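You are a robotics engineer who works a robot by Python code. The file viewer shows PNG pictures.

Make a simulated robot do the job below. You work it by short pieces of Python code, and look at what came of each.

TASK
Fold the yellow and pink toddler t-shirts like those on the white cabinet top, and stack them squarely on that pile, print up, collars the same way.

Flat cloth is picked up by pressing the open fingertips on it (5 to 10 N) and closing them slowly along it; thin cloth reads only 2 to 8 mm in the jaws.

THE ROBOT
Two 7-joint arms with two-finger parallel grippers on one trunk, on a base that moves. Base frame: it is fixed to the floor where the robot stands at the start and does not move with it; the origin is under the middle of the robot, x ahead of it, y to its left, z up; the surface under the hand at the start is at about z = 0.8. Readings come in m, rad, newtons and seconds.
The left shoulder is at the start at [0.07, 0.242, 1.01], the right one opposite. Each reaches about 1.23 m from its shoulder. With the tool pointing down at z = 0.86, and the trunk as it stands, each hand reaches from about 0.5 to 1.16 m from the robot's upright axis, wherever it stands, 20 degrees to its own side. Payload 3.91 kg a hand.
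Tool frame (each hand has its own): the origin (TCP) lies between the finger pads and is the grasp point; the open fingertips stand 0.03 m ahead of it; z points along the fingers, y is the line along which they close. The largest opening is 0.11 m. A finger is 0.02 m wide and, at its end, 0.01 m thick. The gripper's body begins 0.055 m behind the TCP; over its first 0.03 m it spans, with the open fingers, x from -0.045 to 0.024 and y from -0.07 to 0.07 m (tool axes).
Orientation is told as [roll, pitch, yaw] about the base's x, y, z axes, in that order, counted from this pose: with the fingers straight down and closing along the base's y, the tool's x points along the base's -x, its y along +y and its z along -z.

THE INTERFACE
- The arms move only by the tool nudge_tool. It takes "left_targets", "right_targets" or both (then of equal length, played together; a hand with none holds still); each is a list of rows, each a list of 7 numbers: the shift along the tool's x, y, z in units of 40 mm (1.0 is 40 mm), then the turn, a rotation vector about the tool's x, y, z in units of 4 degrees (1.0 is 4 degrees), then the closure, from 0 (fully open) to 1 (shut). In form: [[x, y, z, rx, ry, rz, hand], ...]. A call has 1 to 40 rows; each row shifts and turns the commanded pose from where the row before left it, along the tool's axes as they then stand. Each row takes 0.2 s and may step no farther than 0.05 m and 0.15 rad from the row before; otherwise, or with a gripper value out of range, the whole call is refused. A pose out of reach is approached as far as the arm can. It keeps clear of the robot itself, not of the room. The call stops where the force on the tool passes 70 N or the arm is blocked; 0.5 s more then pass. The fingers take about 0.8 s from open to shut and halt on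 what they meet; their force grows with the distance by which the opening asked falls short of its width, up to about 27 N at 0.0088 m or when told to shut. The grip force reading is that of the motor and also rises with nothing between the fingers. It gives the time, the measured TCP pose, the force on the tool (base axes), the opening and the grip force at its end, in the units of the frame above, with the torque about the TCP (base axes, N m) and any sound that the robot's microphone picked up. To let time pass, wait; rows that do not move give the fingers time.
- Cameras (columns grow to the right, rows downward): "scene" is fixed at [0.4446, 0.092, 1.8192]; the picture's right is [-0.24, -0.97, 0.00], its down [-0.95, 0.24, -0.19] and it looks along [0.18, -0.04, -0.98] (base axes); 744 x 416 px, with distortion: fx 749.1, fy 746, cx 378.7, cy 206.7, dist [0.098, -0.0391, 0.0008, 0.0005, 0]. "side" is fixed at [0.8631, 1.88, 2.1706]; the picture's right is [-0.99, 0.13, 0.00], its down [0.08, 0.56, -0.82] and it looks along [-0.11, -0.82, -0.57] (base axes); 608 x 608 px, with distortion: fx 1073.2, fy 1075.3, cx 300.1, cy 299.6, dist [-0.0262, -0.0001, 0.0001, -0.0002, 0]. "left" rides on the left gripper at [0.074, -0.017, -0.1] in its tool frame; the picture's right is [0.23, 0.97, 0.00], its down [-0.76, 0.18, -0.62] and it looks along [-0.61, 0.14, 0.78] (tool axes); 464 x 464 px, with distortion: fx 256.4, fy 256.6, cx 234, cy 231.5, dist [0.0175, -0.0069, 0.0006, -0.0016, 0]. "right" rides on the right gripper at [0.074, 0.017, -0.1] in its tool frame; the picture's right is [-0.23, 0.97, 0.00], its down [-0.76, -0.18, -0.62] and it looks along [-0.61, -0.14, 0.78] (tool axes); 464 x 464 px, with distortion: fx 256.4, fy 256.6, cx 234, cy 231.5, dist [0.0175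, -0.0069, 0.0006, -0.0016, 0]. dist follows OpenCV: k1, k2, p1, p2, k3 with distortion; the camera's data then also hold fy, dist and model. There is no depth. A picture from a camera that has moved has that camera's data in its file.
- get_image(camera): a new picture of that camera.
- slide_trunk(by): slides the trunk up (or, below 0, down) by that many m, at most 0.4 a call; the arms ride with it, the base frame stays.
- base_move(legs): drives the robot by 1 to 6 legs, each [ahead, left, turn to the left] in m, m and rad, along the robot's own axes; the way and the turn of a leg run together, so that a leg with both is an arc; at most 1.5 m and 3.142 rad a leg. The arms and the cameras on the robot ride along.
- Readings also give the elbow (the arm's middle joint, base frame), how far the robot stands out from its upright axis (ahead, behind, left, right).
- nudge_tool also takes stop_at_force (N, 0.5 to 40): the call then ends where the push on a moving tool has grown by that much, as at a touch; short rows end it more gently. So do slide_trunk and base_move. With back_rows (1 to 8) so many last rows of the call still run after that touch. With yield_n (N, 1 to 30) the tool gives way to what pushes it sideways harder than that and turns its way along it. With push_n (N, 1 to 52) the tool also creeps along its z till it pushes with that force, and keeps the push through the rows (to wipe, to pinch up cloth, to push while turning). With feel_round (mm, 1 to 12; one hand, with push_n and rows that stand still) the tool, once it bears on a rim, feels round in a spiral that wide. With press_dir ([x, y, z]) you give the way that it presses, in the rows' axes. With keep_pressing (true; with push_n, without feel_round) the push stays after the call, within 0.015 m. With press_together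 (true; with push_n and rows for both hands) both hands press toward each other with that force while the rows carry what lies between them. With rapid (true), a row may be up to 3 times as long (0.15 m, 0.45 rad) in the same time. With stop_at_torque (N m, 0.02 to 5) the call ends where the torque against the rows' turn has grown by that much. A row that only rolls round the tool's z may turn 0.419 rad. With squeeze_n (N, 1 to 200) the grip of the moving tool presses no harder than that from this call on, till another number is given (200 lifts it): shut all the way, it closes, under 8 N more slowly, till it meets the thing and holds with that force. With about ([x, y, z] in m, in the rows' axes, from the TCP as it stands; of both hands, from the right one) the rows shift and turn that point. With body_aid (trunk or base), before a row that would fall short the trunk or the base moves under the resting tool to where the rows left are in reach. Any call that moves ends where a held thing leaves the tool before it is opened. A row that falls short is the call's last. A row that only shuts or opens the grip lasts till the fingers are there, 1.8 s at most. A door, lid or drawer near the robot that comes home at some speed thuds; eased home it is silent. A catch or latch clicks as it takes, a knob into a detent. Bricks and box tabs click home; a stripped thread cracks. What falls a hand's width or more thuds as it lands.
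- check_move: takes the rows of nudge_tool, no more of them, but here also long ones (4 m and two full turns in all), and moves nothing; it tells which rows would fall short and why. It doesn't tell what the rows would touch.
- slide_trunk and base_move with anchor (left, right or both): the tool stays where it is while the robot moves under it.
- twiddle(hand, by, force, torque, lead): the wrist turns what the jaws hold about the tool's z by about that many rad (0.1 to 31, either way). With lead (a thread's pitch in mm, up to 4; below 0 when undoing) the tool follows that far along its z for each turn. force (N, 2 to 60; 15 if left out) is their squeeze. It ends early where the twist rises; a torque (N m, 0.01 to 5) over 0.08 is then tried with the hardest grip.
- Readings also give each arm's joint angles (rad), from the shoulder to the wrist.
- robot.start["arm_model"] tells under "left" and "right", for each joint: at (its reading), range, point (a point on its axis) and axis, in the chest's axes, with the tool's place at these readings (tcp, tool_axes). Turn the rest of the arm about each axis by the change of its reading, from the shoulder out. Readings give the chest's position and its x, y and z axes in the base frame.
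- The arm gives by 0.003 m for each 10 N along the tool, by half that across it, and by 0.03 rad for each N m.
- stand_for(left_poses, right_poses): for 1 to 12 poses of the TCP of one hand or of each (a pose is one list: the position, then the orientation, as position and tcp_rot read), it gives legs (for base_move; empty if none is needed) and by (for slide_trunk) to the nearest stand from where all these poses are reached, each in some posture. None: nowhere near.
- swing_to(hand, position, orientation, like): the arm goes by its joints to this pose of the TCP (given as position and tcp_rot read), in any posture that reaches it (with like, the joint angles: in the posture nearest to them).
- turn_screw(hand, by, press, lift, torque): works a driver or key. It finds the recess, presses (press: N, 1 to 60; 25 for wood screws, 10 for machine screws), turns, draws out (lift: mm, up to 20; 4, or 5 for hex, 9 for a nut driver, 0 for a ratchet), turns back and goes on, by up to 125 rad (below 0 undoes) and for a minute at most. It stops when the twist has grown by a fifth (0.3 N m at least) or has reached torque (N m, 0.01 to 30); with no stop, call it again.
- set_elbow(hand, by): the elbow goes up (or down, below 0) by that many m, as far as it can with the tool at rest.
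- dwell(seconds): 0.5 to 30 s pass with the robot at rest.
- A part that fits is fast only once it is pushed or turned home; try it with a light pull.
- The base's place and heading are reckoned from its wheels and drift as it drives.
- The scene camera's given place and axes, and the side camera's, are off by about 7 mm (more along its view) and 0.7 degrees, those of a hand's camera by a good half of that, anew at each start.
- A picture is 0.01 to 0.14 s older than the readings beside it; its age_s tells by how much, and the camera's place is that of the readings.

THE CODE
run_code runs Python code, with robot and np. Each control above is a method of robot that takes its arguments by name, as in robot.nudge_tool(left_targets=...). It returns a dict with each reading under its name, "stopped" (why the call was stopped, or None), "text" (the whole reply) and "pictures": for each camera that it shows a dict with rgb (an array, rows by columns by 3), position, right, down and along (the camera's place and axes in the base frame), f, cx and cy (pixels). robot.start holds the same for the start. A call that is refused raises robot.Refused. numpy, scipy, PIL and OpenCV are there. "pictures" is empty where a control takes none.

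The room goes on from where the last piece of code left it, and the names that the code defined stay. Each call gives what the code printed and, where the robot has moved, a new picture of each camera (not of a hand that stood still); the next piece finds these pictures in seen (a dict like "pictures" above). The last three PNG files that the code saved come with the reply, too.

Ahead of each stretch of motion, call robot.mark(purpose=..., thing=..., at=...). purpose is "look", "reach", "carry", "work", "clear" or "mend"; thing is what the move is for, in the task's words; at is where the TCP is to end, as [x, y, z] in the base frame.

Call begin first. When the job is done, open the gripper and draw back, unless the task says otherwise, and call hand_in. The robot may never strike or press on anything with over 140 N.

Request:
begin()

```text
The code runs in /workdir/runs/start0.
clock: 0.0
left_position: [0.6222, 0.5557, 1.0957]
left_tcp_rot: [0.0, 0.002, 0.0]
left_force: [0.0, 0.0, 0.0]
left_torque: [0.0, 0.0, 0.0]
left_opening: 0.1099
left_grip_force: 0.2
left_joint angles: [-0.141, 2.049, 0.333, 1.85, 2.068, -1.59, 0.4]
left_elbow: [0.141, 0.717, 1.263]
right_position: [0.5358, -0.0882, 1.1408]
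right_tcp_rot: [-0.002, 0.002, 0.0]
right_force: [0.0, 0.0, 0.0]
right_torque: [0.0, 0.0, 0.0]
right_opening: 0.1099
right_grip_force: 0.0
right_joint angles: [2.152, 0.726, -1.527, 2.107, -0.979, 1.703, -1.71]
right_elbow: [0.428, -0.574, 1.247]
trunk travel left (down, up): [-0.455, 0.485]
robot x, y, heading: [-0.0055, -0.0005, 0.005]
stands out: [0.67, 0.27, 0.82, 0.65]
chest position: [0.0071, 0.0023, 1.0095]
chest axes: [[1.0, -0.0002, -0.0071], [0.0002, 1.0, -0.0022], [0.0071, 0.0022, 1.0]]
at 0 s; pictures: scene, right, left, side
```

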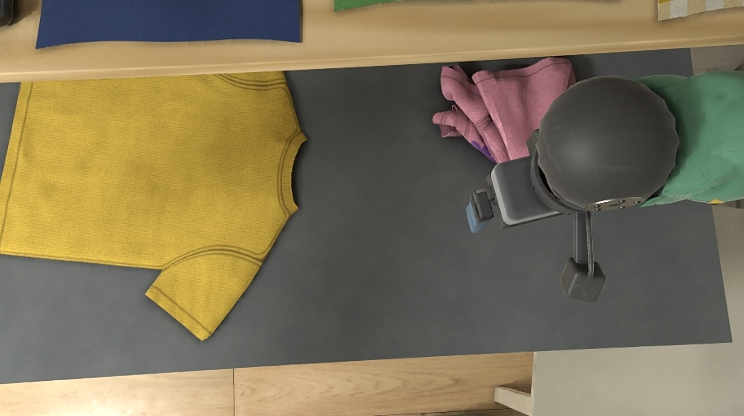

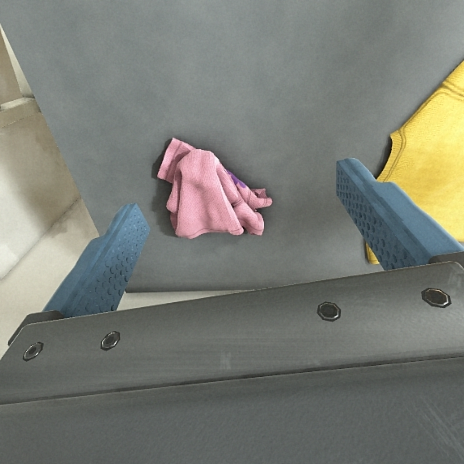

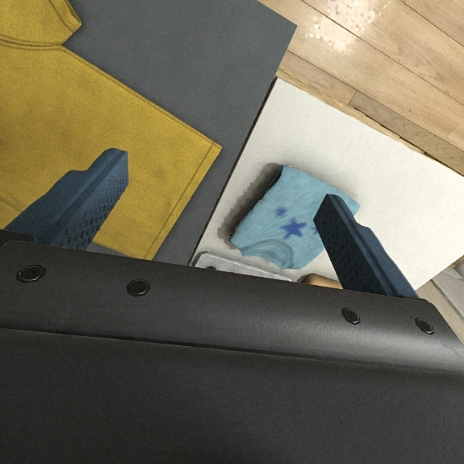

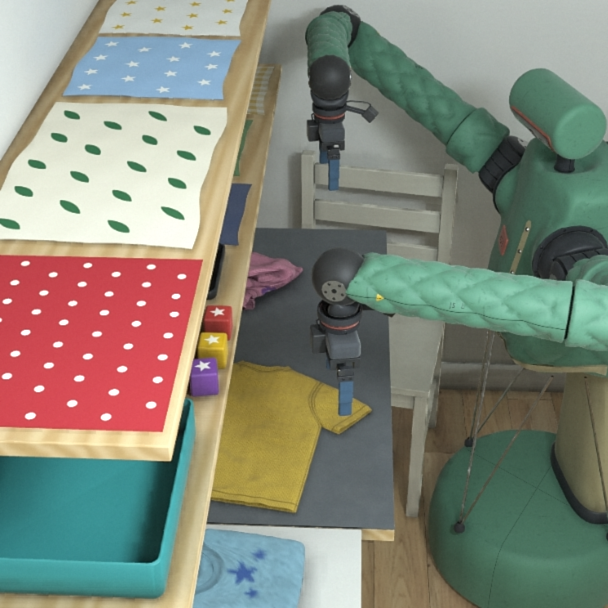

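```python
import numpy as np, cv2
from PIL import Image
s=robot.start
print(s.keys())
for k,v in s.items():
    if k not in('pictures','text'): print(k,v)
for k,p in s['pictures'].items():
    print(k,{a:(b if a!='rgb' else b.shape) for a,b in p.items()})
def save(p,name,scale=2,crop=None):
    im=p['rgb'] if isinstance(p,dict) else p
    if crop: im=im[crop[1]:crop[3],crop[0]:crop[2]]
    im=cv2.resize(np.ascontiguousarray(im),None,fx=scale,fy=scale,interpolation=cv2.INTER_CUBIC)
    Image.fromarray(im).save(name)
P0=s['pictures']
save(P0['scene'],'scene.png',2)
save(P0['left'],'left.png',2.5)
save(P0['side'],'side.png',2)
```

```text
dict_keys(['stopped', 'text', 'clock', 'left_position', 'left_tcp_rot', 'left_force', 'left_torque', 'left_opening', 'left_grip_force', 'left_joint angles', 'left_elbow', 'right_position', 'right_tcp_rot', 'right_force', 'right_torque', 'right_opening', 'right_grip_force', 'right_joint angles', 'right_elbow', 'trunk travel left (down, up)', 'robot x, y, heading', 'stands out', 'chest position', 'chest axes', 'pictures', 'arm_model'])
stopped None
clock 0.0
left_position [0.6222, 0.5557, 1.0957]
left_tcp_rot [0.0, 0.002, 0.0]
left_force [0.0, 0.0, 0.0]
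left_torque [0.0, 0.0, 0.0]
left_opening 0.1099
left_grip_force 0.2
left_joint angles [-0.141, 2.049, 0.333, 1.85, 2.068, -1.59, 0.4]
left_elbow [0.141, 0.717, 1.263]
right_position [0.5358, -0.0882, 1.1408]
right_tcp_rot [-0.002, 0.002, 0.0]
right_force [0.0, 0.0, 0.0]
right_torque [0.0, 0.0, 0.0]
right_opening 0.1099
right_grip_force 0.0
right_joint angles [2.152, 0.726, -1.527, 2.107, -0.979, 1.703, -1.71]
right_elbow [0.428, -0.574, 1.247]
trunk travel left (down, up) [-0.455, 0.485]
robot x, y, heading [-0.0055, -0.0005, 0.005]
stands out [0.67, 0.27, 0.82, 0.65]
chest position [0.0071, 0.0023, 1.0095]
chest axes [[1.0, -0.0002, -0.0071], [0.0002, 1.0, -0.0022], [0.0071, 0.0022, 1.0]]
arm_model {'left': {'at': [-0.14102, 2.04954, 0.33318, 1.84953, 2.06839, -1.58982, 0.39951], 'range': [[-1.15192, 2.96706], [-0.40143, 2.56563], [-2.56563, 2.56563], [0.03491, 2.51327], [-2.86234, 2.86234], [-2.00713, 2.00713], [-3.00197, 3.00197]], 'point': [[0.0629, 0.1536, 0.0015], [0.0629, 0.2402, 0.0017], [0.0728, 0.3841, 0.0761], [0.1323, 0.7141, 0.2556], [0.2916, 0.682, 0.2782], [0.6041, 0.55, 0.288], [0.6048, 0.5502, 0.233]], 'axis': [[0.0, -1.0, -0.0022], [0.991, 0.0003, -0.1336], [-0.0615, -0.8866, -0.4585], [0.212, 0.4373, -0.874], [-0.9208, 0.389, -0.0287], [-0.3889, -0.9212, -0.0091], [-0.0125, -0.0046, 0.9999]], 'slides': [False, False, False, False, False, False, False], 'tcp': [0.6065, 0.5508, 0.098], 'tool_axes': [[-0.9999, 0.0001, -0.0125], [0.0, 1.0, 0.0046], [0.0125, 0.0046, -0.9999]]}, 'right': {'at': [2.15164, 0.72571, -1.52769, 2.10591, -0.97965, 1.70414, -1.71077], 'range': [[-1.15192, 2.96706], [-0.40143, 2.56563], [-2.56563, 2.56563], [0.03491, 2.51327], [-2.86234, 2.86234], [-2.00713, 2.00713], [-3.00197, 3.00197]], 'point': [[0.0629, -0.1581, 0.0008], [0.0629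, -0.2448, 0.0006], [0.1639, -0.3526, 0.0677], [0.4191, -0.5765, 0.2392], [0.4708, -0.4269, 0.2821], [0.5172, -0.0939, 0.3289], [0.5179, -0.0937, 0.2739]], 'axis': [[0.0, -1.0, -0.0022], [0.5546, 0.0019, -0.8321], [0.6224, -0.6647, 0.4133], [-0.5779, -0.0341, 0.8154], [0.1367, 0.981, 0.1379], [-0.9901, 0.1397, -0.0124], [0.013, 0.0033, -0.9999]], 'slides': [False, False, False, False, False, False, False], 'tcp': [0.5196, -0.0933, 0.1389], 'tool_axes': [[-0.9999, 0.0002, -0.013], [0.0002, 1.0, 0.0033], [0.013, 0.0033, -0.9999]]}}
scene {'position': array([0.4446, 0.092 , 1.8192]), 'right': array([-0.2394, -0.9709,  0.    ]), 'down': array([-0.9537,  0.2352, -0.1877]), 'along': array([ 0.1822, -0.0449, -0.9822]), 'f': 749.1, 'cx': 378.7, 'cy': 206.7, 'fy': 746.0, 'dist': array([ 0.098 , -0.0391,  0.0008,  0.0005,  0.    ]), 'model': 'radial', 'age_s': 0.053, 'rgb': (416, 744, 3)}
right {'position': array([ 0.4627, -0.0702,  1.2406]), 'right': array([ 2.261e-01,  9.741e-01, -8.000e-04]), 'down': array([ 0.7626, -0.1765,  0.6223]), 'along': array([ 0.6061, -0.1413, -0.7828]), 'f': 256.4, 'cx': 234.0, 'cy': 231.5, 'fy': 256.6, 'dist': array([ 0.0175, -0.0069,  0.0006, -0.0016,  0.    ]), 'model': 'radial', 'age_s': 0.039, 'rgb': (464, 464, 3)}
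left {'position': array([0.5479, 0.5383, 1.1966]), 'right': array([-0.2285,  0.9735,  0.001 ]), 'down': array([0.7625, 0.1784, 0.6218]), 'along': array([ 0.6052,  0.1429, -0.7831]), 'f': 256.4, 'cx': 234.0, 'cy': 231.5, 'fy': 256.6, 'dist': array([ 0.0175, -0.0069,  0.0006, -0.0016,  0.    ]), 'model': 'radial', 'age_s': 0.029, 'rgb': (464, 464, 3)}
side {'position': array([0.8631, 1.88  , 2.1706]), 'right': array([-0.9909,  0.1347,  0.    ]), 'down': array([ 0.0763,  0.561 , -0.8243]), 'along': array([-0.1111, -0.8168, -0.5662]), 'f': 1073.2, 'cx': 300.1, 'cy': 299.6, 'fy': 1075.3, 'dist': array([-0.0262, -0.0001,  0.0001, -0.0002,  0.    ]), 'model': 'radial', 'age_s': 0.027, 'rgb': (608, 608, 3)}
at 0 s; pictures: scene.png, left.png, side.png
```

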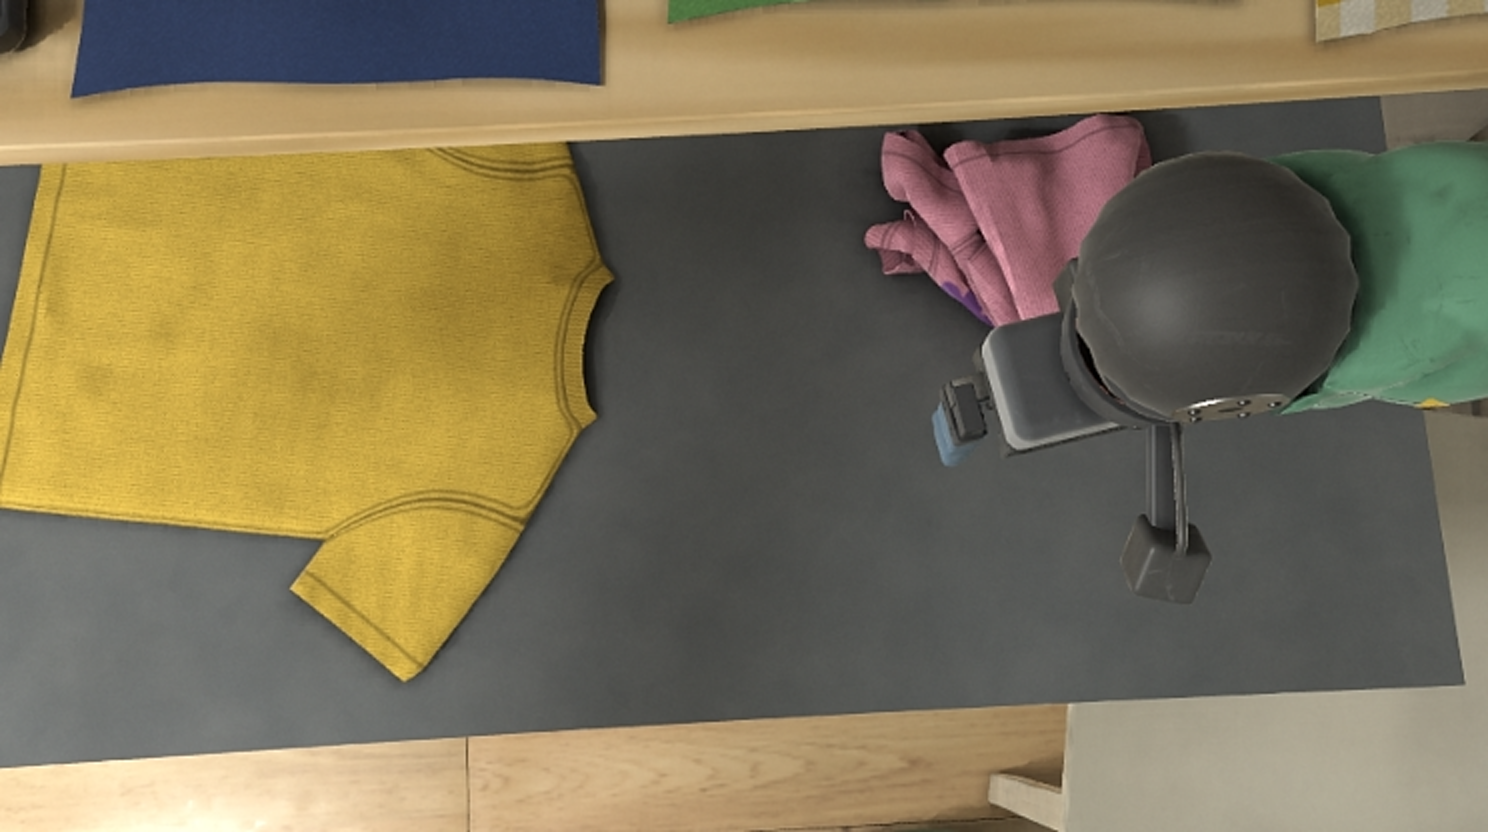

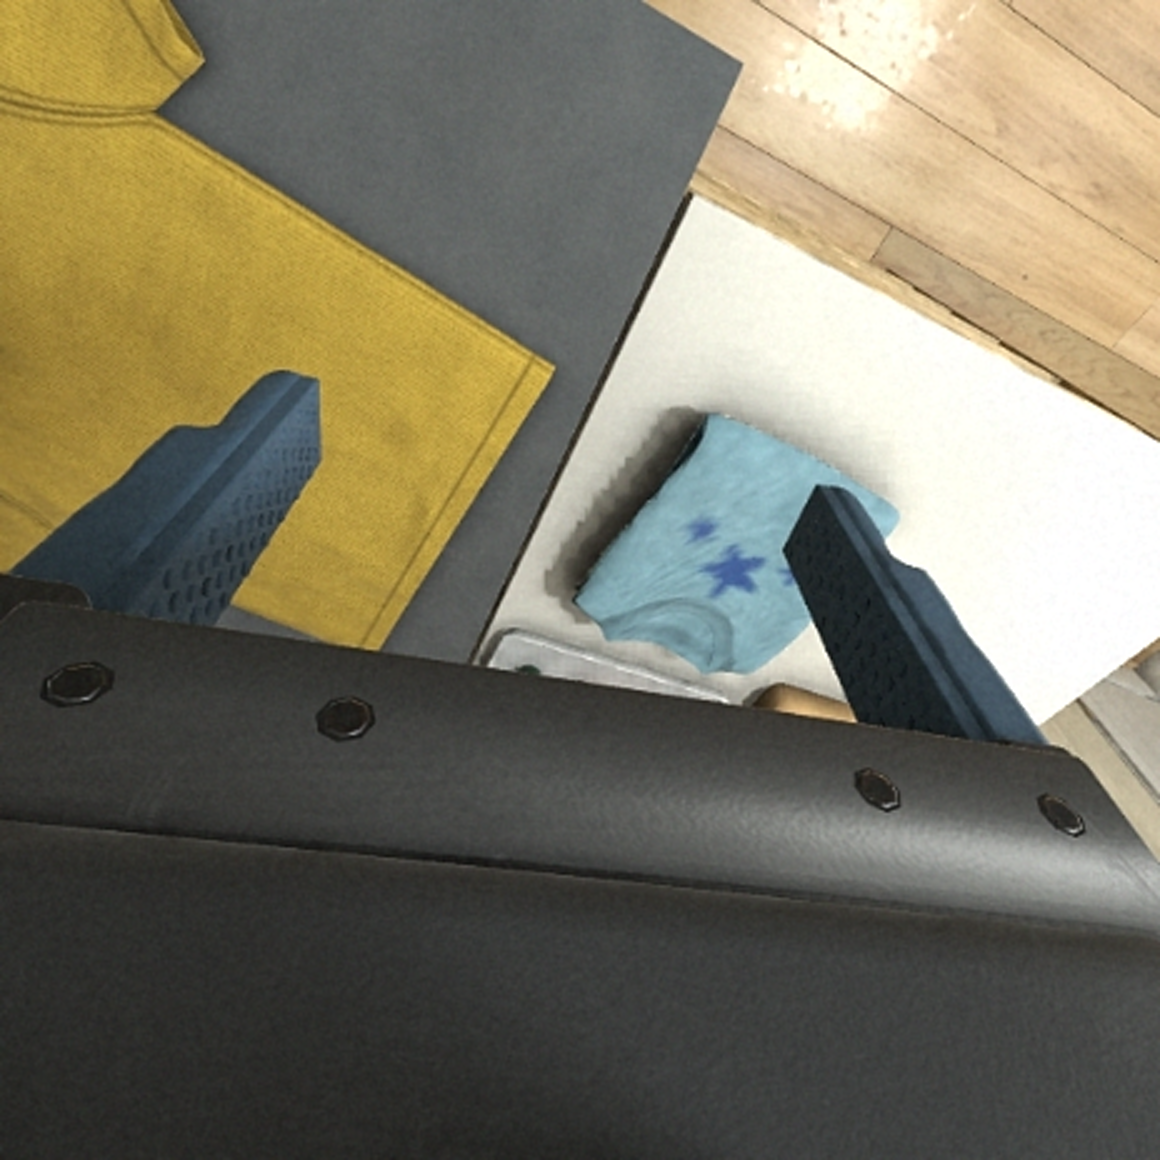

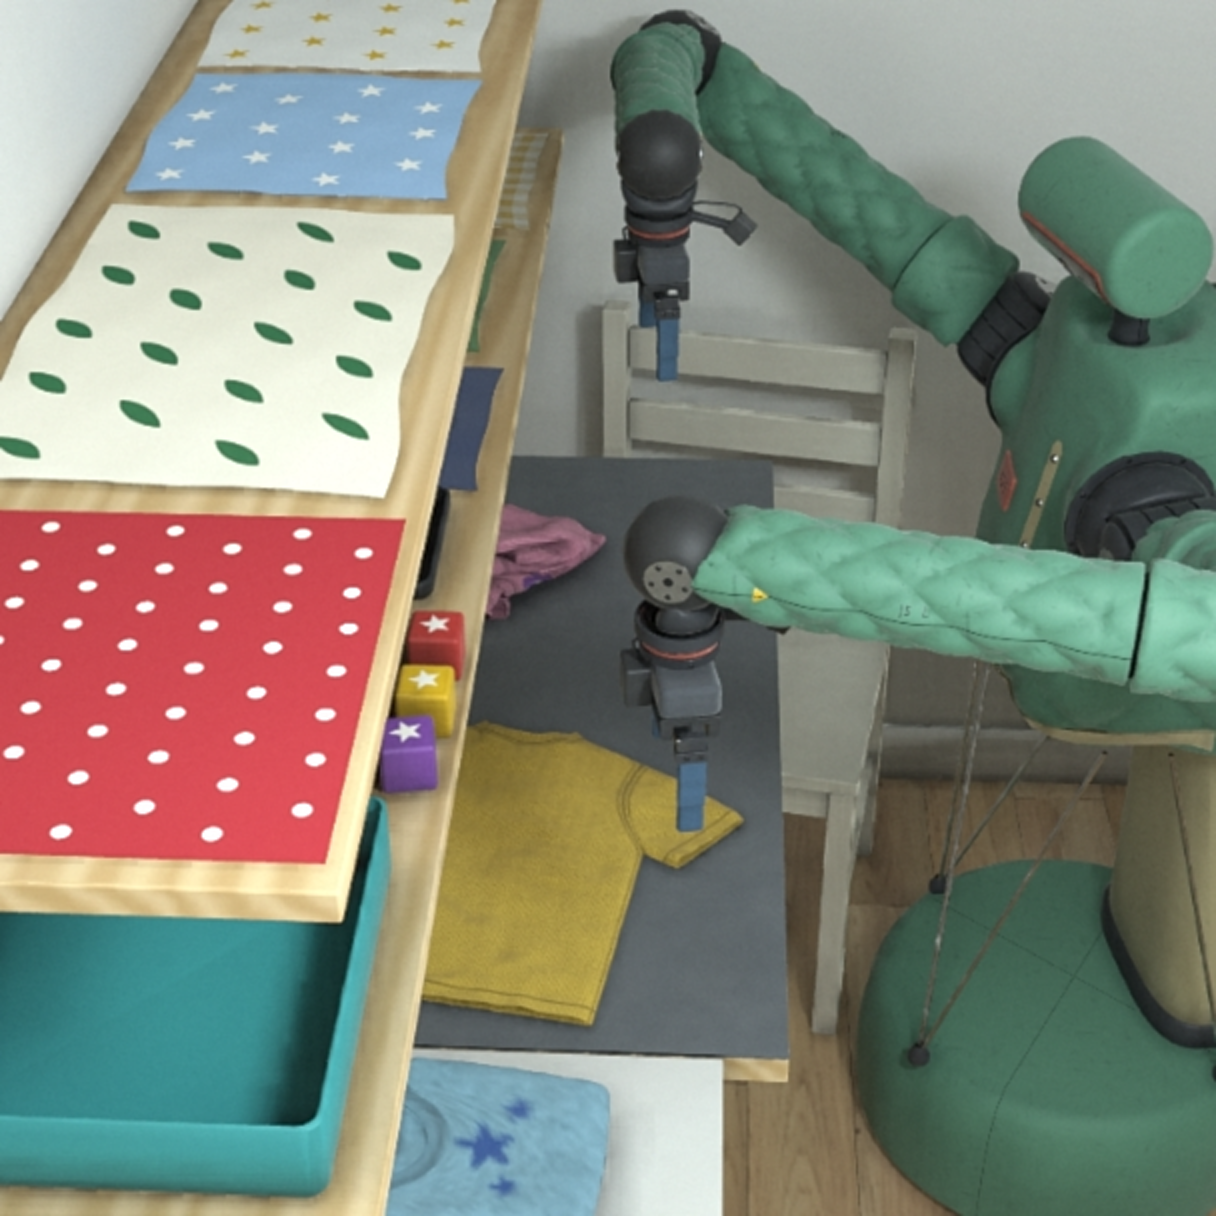

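```python
from scipy.spatial.transform import Rotation as Rot
def KD(p):
    return np.array([[p['f'],0,p['cx']],[0,p['fy'],p['cy']],[0,0,1.]]),np.array(p['dist'],float)
def RC(p): return np.array([p['right'],p['down'],p['along']],float)
def ray(p,u,v):
    K,D=KD(p)
    n=cv2.undistortPoints(np.array([[[u,v]]],float),K,D)[0,0]
    d=RC(p).T@np.array([n[0],n[1],1.]); return d/np.linalg.norm(d)
def onz(p,u,v,z):
    d=ray(p,u,v); o=np.array(p['position']); return o+d*(z-o[2])/d[2]
def proj(p,X):
    X=np.atleast_2d(np.array(X,float)); c=(X-np.array(p['position']))@RC(p).T
    x=c[:,0]/c[:,2]; y=c[:,1]/c[:,2]; k1,k2,p1,p2,k3=p['dist']; r2=x*x+y*y
    f=1+k1*r2+k2*r2**2+k3*r2**3
    xd=x*f+2*p1*x*y+p2*(r2+2*x*x); yd=y*f+p1*(r2+2*y*y)+2*p2*x*y
    uv=np.stack([p['f']*xd+p['cx'],p['fy']*yd+p['cy']],1)
    uv[(c[:,2]<=0.01)|(r2>2.2)]=-1e4
    return uv
def tri(*obs):
    A=np.zeros((3,3));b=np.zeros(3);L=[]
    for p,u,v in obs:
        d=ray(p,u,v);o=np.array(p['position']);M=np.eye(3)-np.outer(d,d);A+=M;b+=M@o;L.append((M,o))
    X=np.linalg.solve(A,b);return X,[float(np.linalg.norm(M@(X-o))) for M,o in L]
def ortho(p,z,xr=(0.3,1.2),yr=(-0.5,1.1),res=0.001,grid=0.05,name=None):
    # up = +x, left = +y
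    xs=np.arange(xr[1],xr[0],-res); ys=np.arange(yr[1],yr[0],-res)
    Y,X=np.meshgrid(ys,xs)
    uv=proj(p,np.stack([X.ravel(),Y.ravel(),np.full(X.size,z)],1)).astype(np.float32)
    im=cv2.remap(np.ascontiguousarray(p['rgb']),uv[:,0].reshape(X.shape),uv[:,1].reshape(X.shape),cv2.INTER_CUBIC)
    if grid:
        ov=im.copy()
        for gx in np.arange(np.ceil(xr[0]/grid),np.floor(xr[1]/grid)+1)*grid:
            r=int(round((xr[1]-gx)/res)); cv2.line(ov,(0,r),(im.shape[1],r),(0,255,255),1)
        for gy in np.arange(np.ceil(yr[0]/grid),np.floor(yr[1]/grid)+1)*grid:
            c=int(round((yr[1]-gy)/res)); cv2.line(ov,(c,0),(c,im.shape[0]),(0,255,255),1)
        im=cv2.addWeighted(ov,0.25,im,0.75,0)
        for gx in np.arange(np.ceil(xr[0]/grid),np.floor(xr[1]/grid)+1)*grid:
            r=int(round((xr[1]-gx)/res)); cv2.putText(im,'%.2f'%gx,(2,r-2),0,0.4,(255,0,0),1)
        for gy in np.arange(np.ceil(yr[0]/grid),np.floor(yr[1]/grid)+1)*grid:
            c=int(round((yr[1]-gy)/res)); cv2.putText(im,'%.2f'%gy,(c+2,12),0,0.4,(255,0,0),1)
    if name: Image.fromarray(im).save(name)
    return im
np.set_printoptions(precision=4,suppress=True)
S,L,Rr,Sd=P0['scene'],P0['left'],P0['right'],P0['side']
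print('sleeve tip',tri((S,203.5,340.5),(Sd,371.5,410),(L,82,24)))
print('sleeve low',tri((S,145,294),(Sd,338,433.5)))
print('armpit',tri((S,163,270),(Sd,321,427),(L,63,45)))
print('hem near',tri((Sd,296,512),(L,222,148)))
print('table corner left',tri((Sd,394,530),(L,297,26)))
print('table corner right',tri((Sd,386,231),(S,732,342)))
print('cab corner',tri((Sd,361,530),(L,277,78)))
print('star',tri((Sd,244,573),(L,293.5,229)))
print('collar',tri((S,298.5,208),(Sd,289,367),(Rr,390,134)))
print('blue cloth corner',tri((S,301,42),(Sd,251,184)),tri((S,36,48),(Sd,238,244)))
a=ortho(S,0.8,name='o1.png');b=ortho(L,0.8,name='o2.png');c=ortho(Rr,0.8,name='o3.png')
```

```text
sleeve tip (array([0.5378, 0.3356, 0.8111]), [0.03373778150308121, 0.02895119156518152, 0.05754887520740121])
sleeve low (array([0.5883, 0.3749, 0.8147]), [0.002193591240730414, 0.002193591240730495])
armpit (array([0.6145, 0.3455, 0.8111]), [0.002467285852703281, 0.0022739065291853817, 0.003393577417406163])
hem near (array([0.6922, 0.555 , 0.8045]), [0.002274411014374447, 0.0022744110143742362])
table corner left (array([0.5286, 0.6136, 0.7963]), [0.0013064361740179392, 0.001306436174017918])
table corner right (array([ 0.3458, -0.3577,  0.8056]), [0.0018193165366601307, 0.0018193165366601088])
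cab corner (array([0.5855, 0.6076, 0.7984]), [0.001355021162690921, 0.0013550211626910172])
star (array([0.7959, 0.707 , 0.835 ]), [0.0015631078880596894, 0.0015631078880597546])
collar (array([0.6547, 0.1516, 0.8073]), [0.002644524752176376, 0.003635755191583914, 0.0025809339230058797])
blue cloth corner (array([0.7147, 0.0947, 1.206 ]), [0.0011972865262807994, 0.0011972865262809495]) (array([0.7585, 0.3127, 1.21  ]), [0.0014877138601120635, 0.0014877138601119527])
at 0 s; pictures: o1.png, o2.png, o3.png
```

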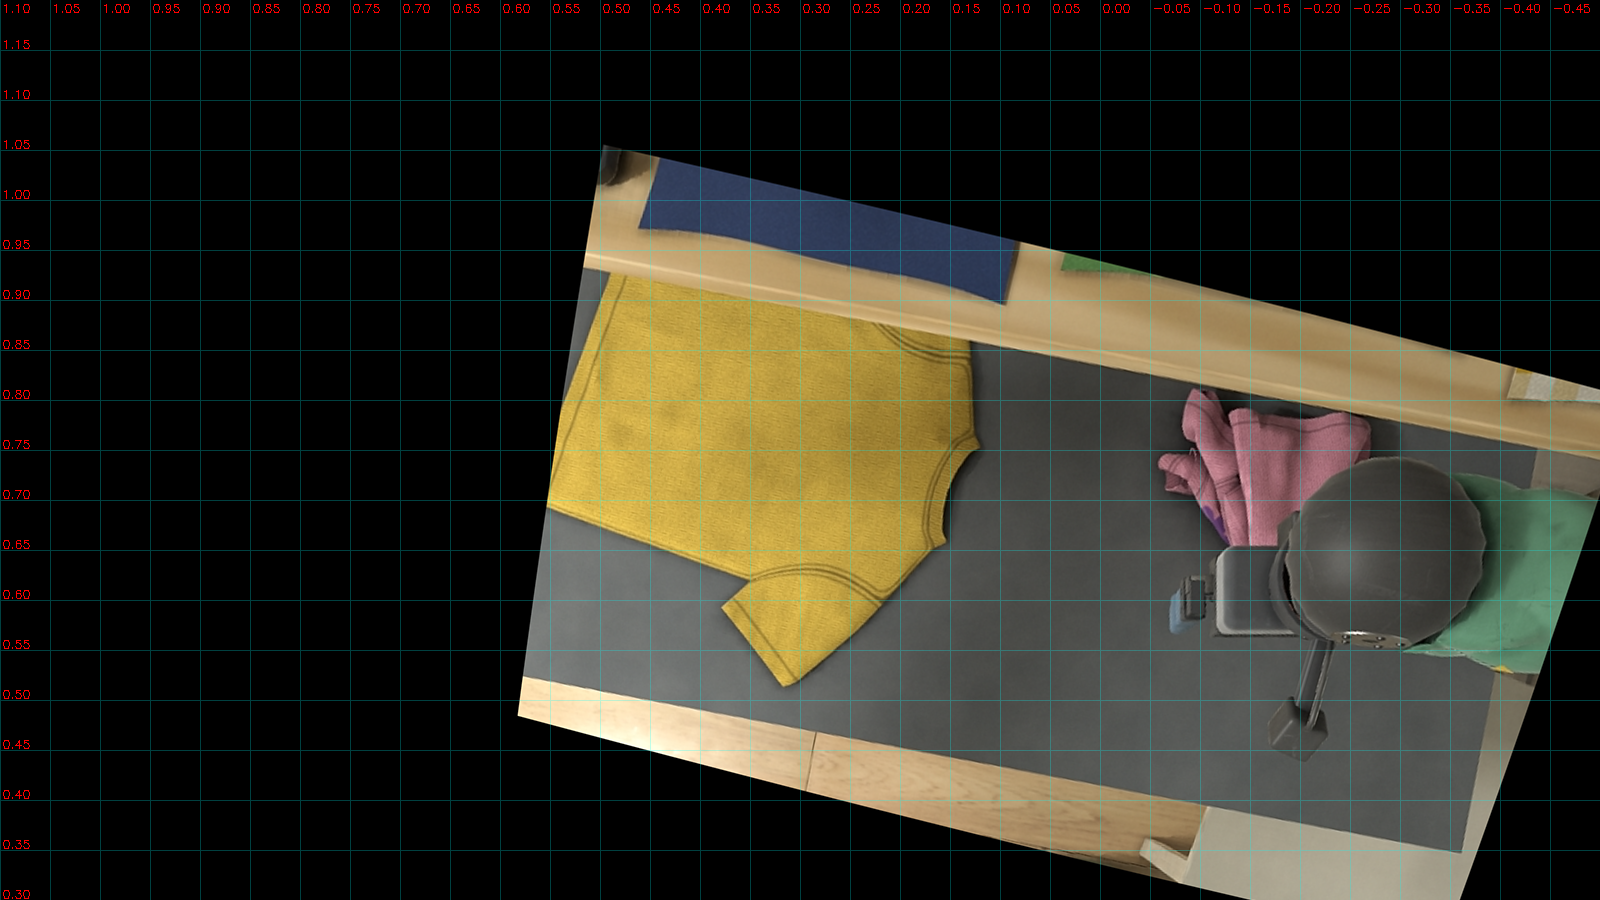

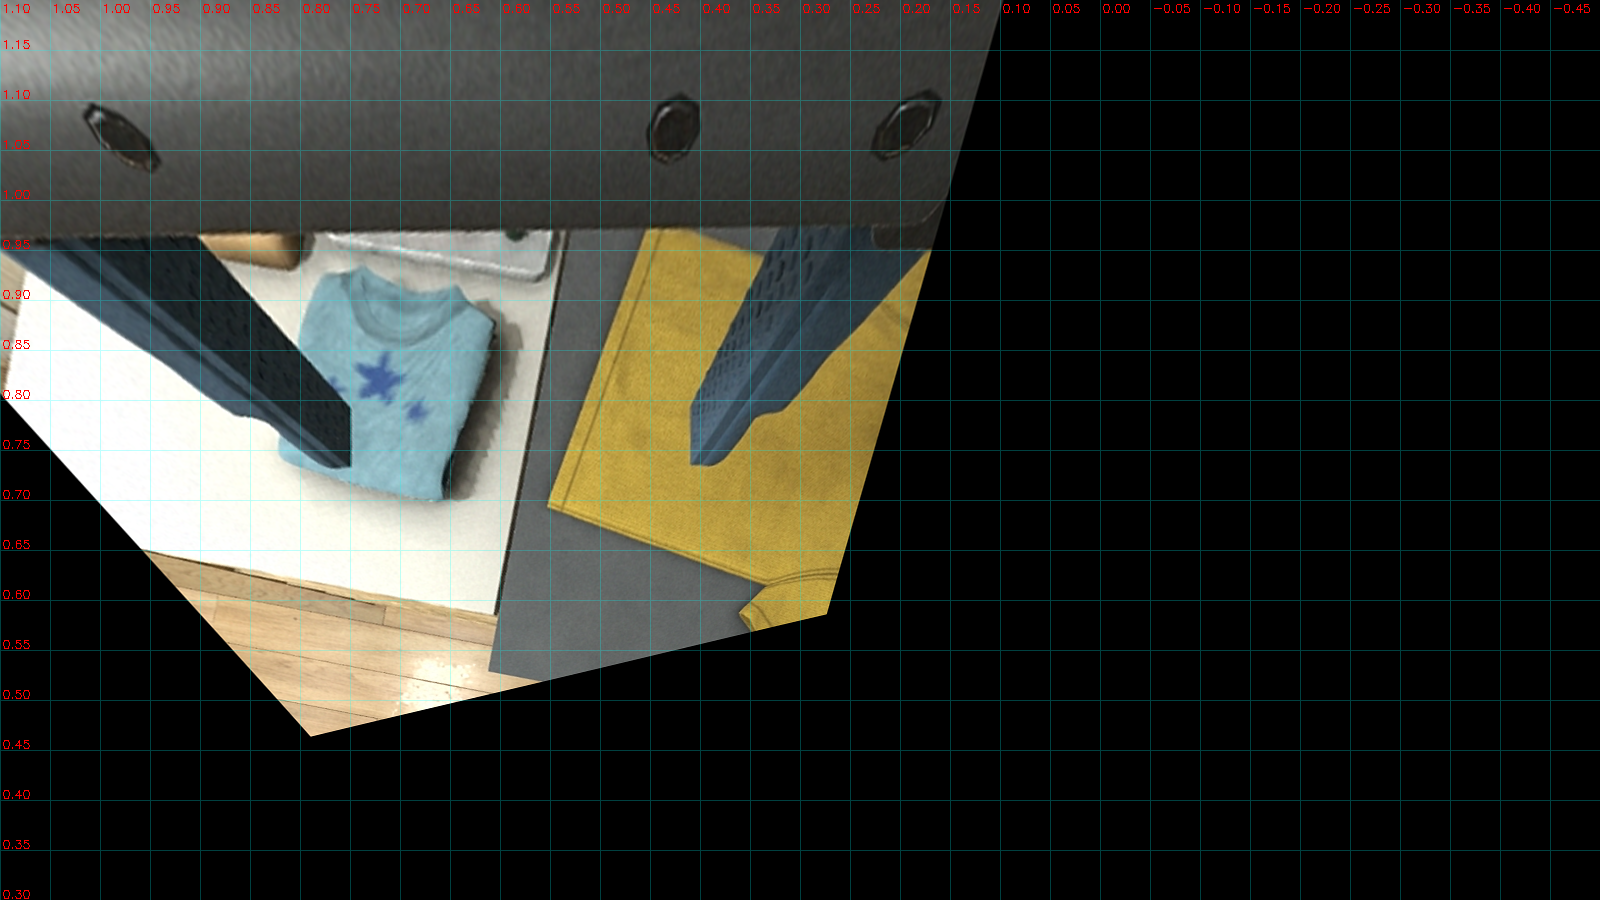

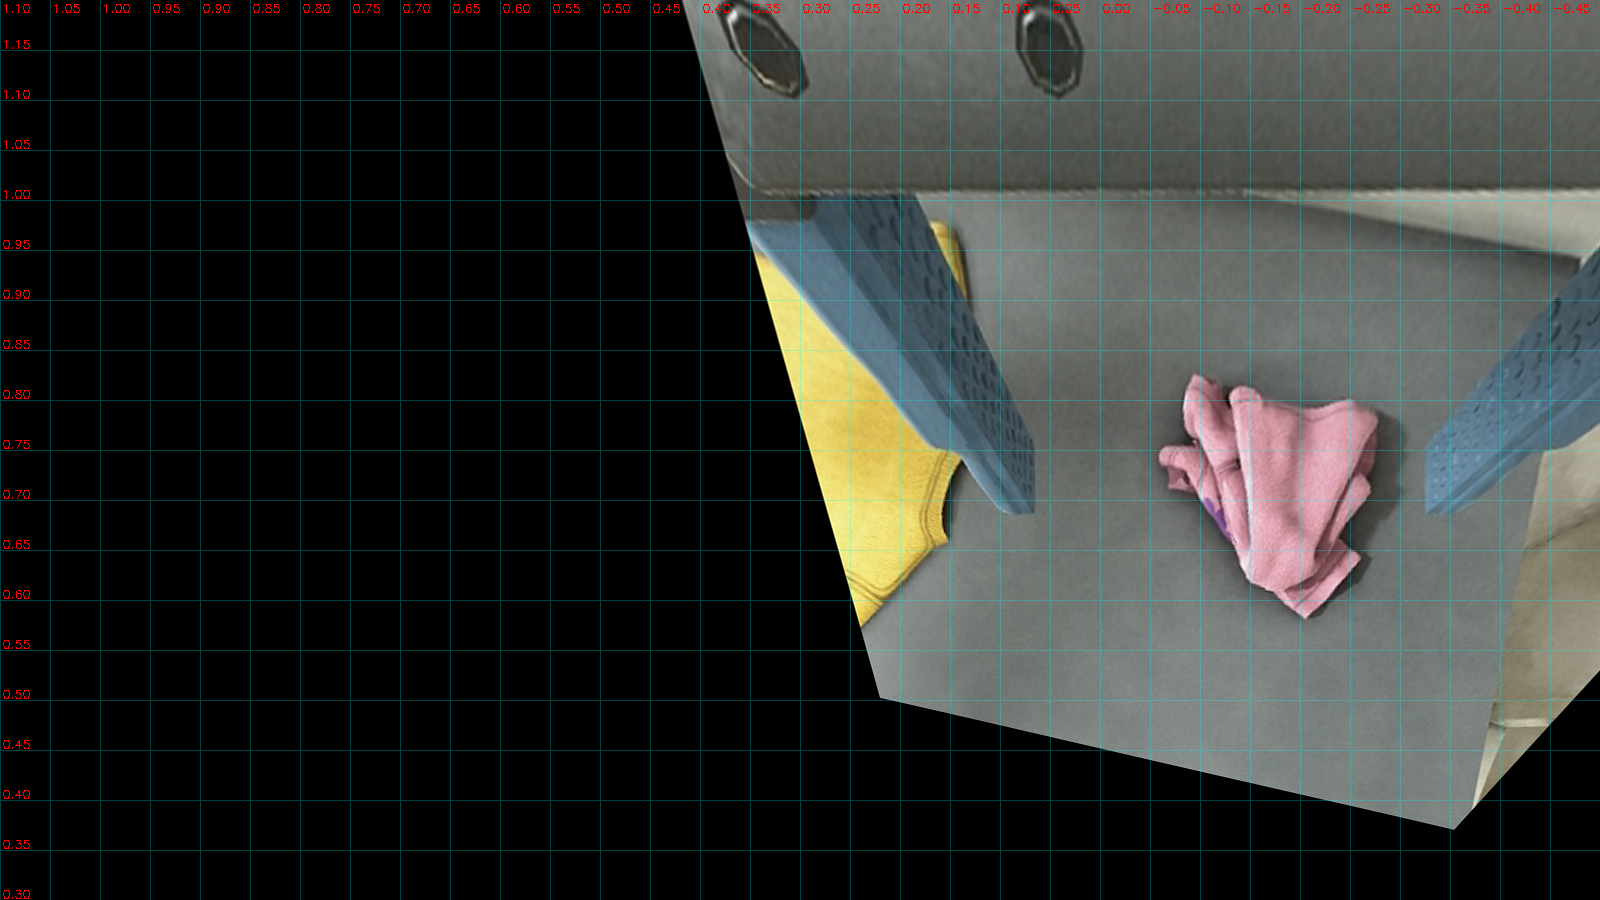

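```python
import datetime
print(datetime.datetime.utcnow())
def pic(cam,n=1):
    ps=[robot.get_image(camera=cam)['pictures'][cam] for i in range(n)]
    p=dict(ps[-1]); 
    if n>1: p['rgb']=np.mean([q['rgb'].astype(float) for q in ps],0).round().astype(np.uint8)
    return p
L=pic('left',4);Sd=pic('side',3);Rr=pic('right',3)
save(L,'a.png',6,(200,140,400,310))
save(Sd,'b.png',5,(170,480,410,608))
save(Rr,'c.png',8,(140,120,290,255))
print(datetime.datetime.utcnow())
```

```text
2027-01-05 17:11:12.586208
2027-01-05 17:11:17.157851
at 0 s; pictures: a.png, b.png, c.png
```

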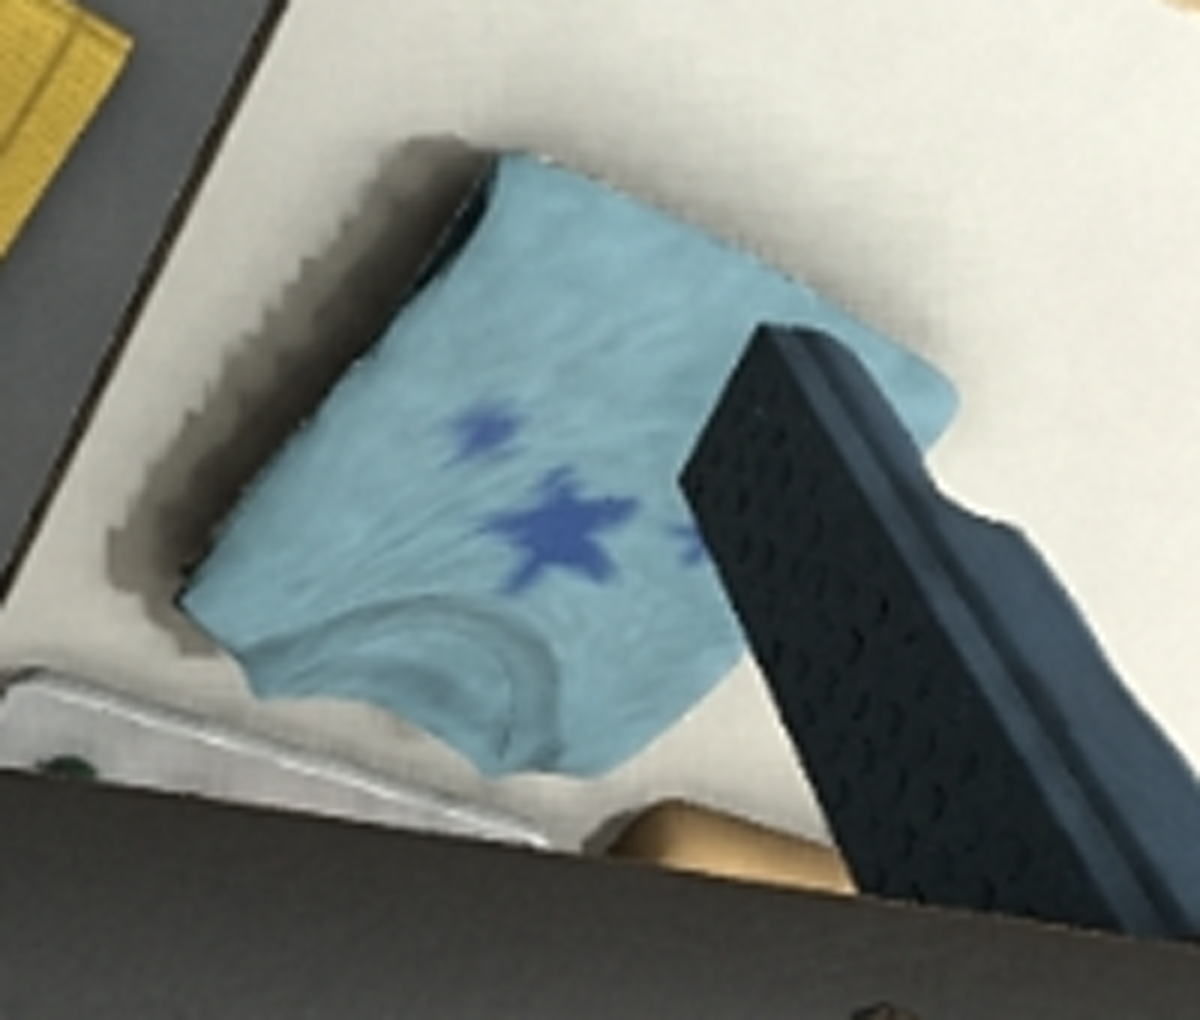

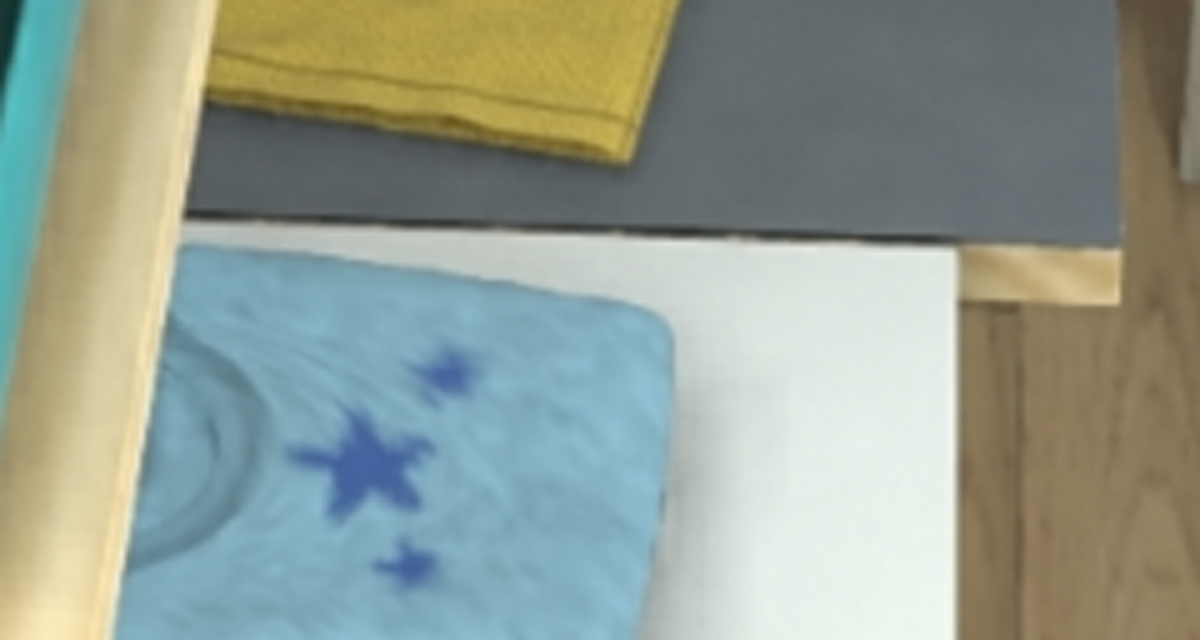

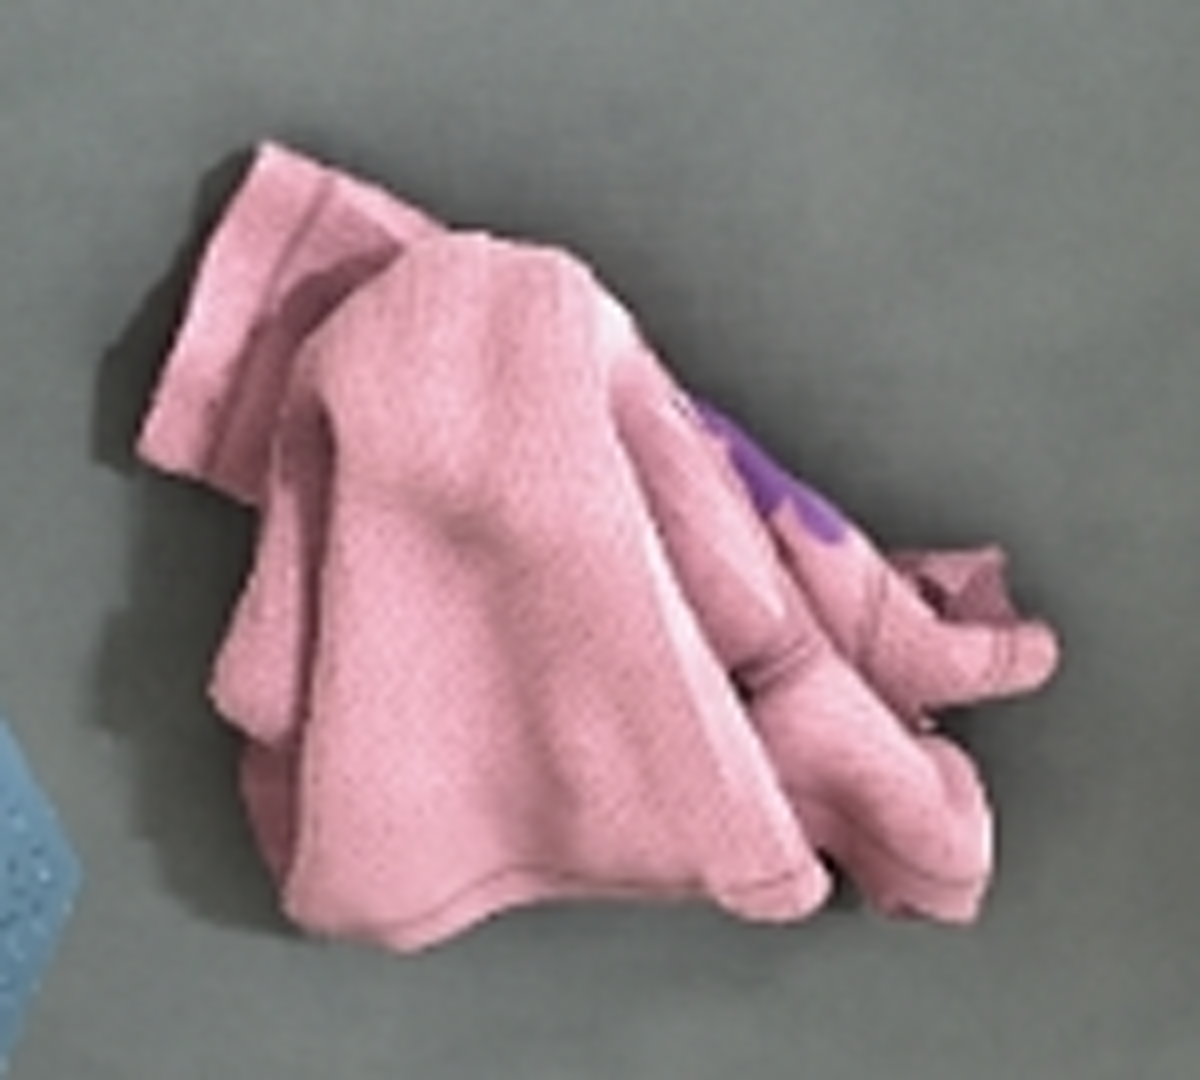

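```python
TH=np.radians(-10.66); O=np.array([0.437,0.128,0.])
RT=Rot.from_euler('z',TH).as_matrix()
def toT(X): return (np.array(X,float)-O)@RT
def toB(X): return np.array(X,float)@RT.T+O
def orthoT(p,z,ar=(-0.1,0.7),br=(-0.6,0.9),res=0.001,grid=0.05,name=None,pts=None):
    xs=np.arange(ar[1],ar[0],-res); ys=np.arange(br[1],br[0],-res)
    Y,X=np.meshgrid(ys,xs)
    uv=proj(p,toB(np.stack([X.ravel(),Y.ravel(),np.full(X.size,z)],1))).astype(np.float32)
    im=cv2.remap(np.ascontiguousarray(p['rgb']),uv[:,0].reshape(X.shape),uv[:,1].reshape(X.shape),cv2.INTER_CUBIC)
    if grid:
        ov=im.copy()
        GX=np.arange(np.ceil(ar[0]/grid),np.floor(ar[1]/grid)+1)*grid; GY=np.arange(np.ceil(br[0]/grid),np.floor(br[1]/grid)+1)*grid
        for gx in GX:
            r=int(round((ar[1]-gx)/res)); cv2.line(ov,(0,r),(im.shape[1],r),(0,255,255),1)
        for gy in GY:
            c=int(round((br[1]-gy)/res)); cv2.line(ov,(c,0),(c,im.shape[0]),(0,255,255),1)
        im=cv2.addWeighted(ov,0.25,im,0.75,0)
        for gx in GX:
            r=int(round((ar[1]-gx)/res)); cv2.putText(im,'%.2f'%gx,(2,r-2),0,0.42,(255,30,30),1)
        for gy in GY:
            c=int(round((br[1]-gy)/res)); cv2.putText(im,'%.2f'%gy,(c+2,12),0,0.42,(255,30,30),1)
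    if pts is not None:
        for q in pts: cv2.circle(im,(int((br[1]-q[1])/res),int((ar[1]-q[0])/res)),4,(255,0,0),1)
    if name: Image.fromarray(im).save(name)
    return im
for u,v in [(0,76),(372,53),(740,37)]: print('shelf top edge (scene)',toT(onz(S,u,v,1.206)))
for u,v in [(0,83),(372,62),(740,45)]:
    print('  lower edge',[toT(onz(S,u,v,z)) for z in (1.19,1.18)])
for u,v in [(281,67),(245,275),(194,605)]: print('shelf (side)',toT(onz(Sd,u,v,1.206)))
for z in (1.45,1.5,1.55,1.6): print(z,[toT(onz(Sd,u,v,z)) for u,v in [(270,5),(172,447)]], toT(onz(Sd,170,460,z-0.025)))
print('robot',toT([0,0,0]),'Lsh',toT([0.07,0.242,1.01]),'Rsh',toT([0.07,-0.242,1.01]))
print('L',toT(s['left_position']),'R',toT(s['right_position']))
print('table back',toT(onz(Rr,130,292,0.8)),toT(onz(Rr,300,283,0.8)))
orthoT(L,0.835,(0.05,0.6),(0.1,0.9),0.0006,name='a.png');
orthoT(S,0.805,(-0.05,0.6),(-0.55,0.5),0.0007,name='b.png');
orthoT(Sd,0.805,(-0.3,0.6),(-0.7,0.9),0.001,name='c.png');
```

```text
shelf top edge (scene) [0.2614 0.2718 1.206 ]
shelf top edge (scene) [ 0.267  -0.0423  1.206 ]
shelf top edge (scene) [ 0.2614 -0.3553  1.206 ]
  lower edge [array([0.2614, 0.2796, 1.19  ]), array([0.2654, 0.2846, 1.18  ])]
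  lower edge [array([ 0.2652, -0.042 ,  1.19  ]), array([ 0.2692, -0.0421,  1.18  ])]
  lower edge [array([ 0.2605, -0.3627,  1.19  ]), array([ 0.2644, -0.3679,  1.18  ])]
shelf (side) [ 0.2587 -0.5503  1.206 ]
shelf (side) [0.2601 0.3315 1.206 ]
shelf (side) [0.2544 1.0089 1.206 ]
1.45 [array([ 0.2597, -0.2708,  1.45  ]), array([0.2615, 1.016 , 1.45  ])] [0.2664 1.008  1.425 ]
1.5 [array([ 0.2483, -0.1271,  1.5   ]), array([0.2499, 1.0704, 1.5   ])] [0.2549 1.0612 1.475 ]
1.55 [array([0.2368, 0.0166, 1.55  ]), array([0.2383, 1.1249, 1.55  ])] [0.2434 1.1143 1.525 ]
1.6 [array([0.2254, 0.1604, 1.6   ]), array([0.2268, 1.1793, 1.6   ])] [0.2319 1.1675 1.575 ]
robot [-0.4058 -0.2066  0.    ] Lsh [-0.3818  0.0441  1.01  ] Rsh [-0.2922 -0.4315  1.01  ]
L [0.1029 0.4546 1.0957] R [ 0.1371 -0.1942  1.1408]
table back [ 0.6075 -0.4926  0.8   ] [ 0.5902 -0.0402  0.8   ]
at 0 s; pictures: a.png, b.png, c.png
```

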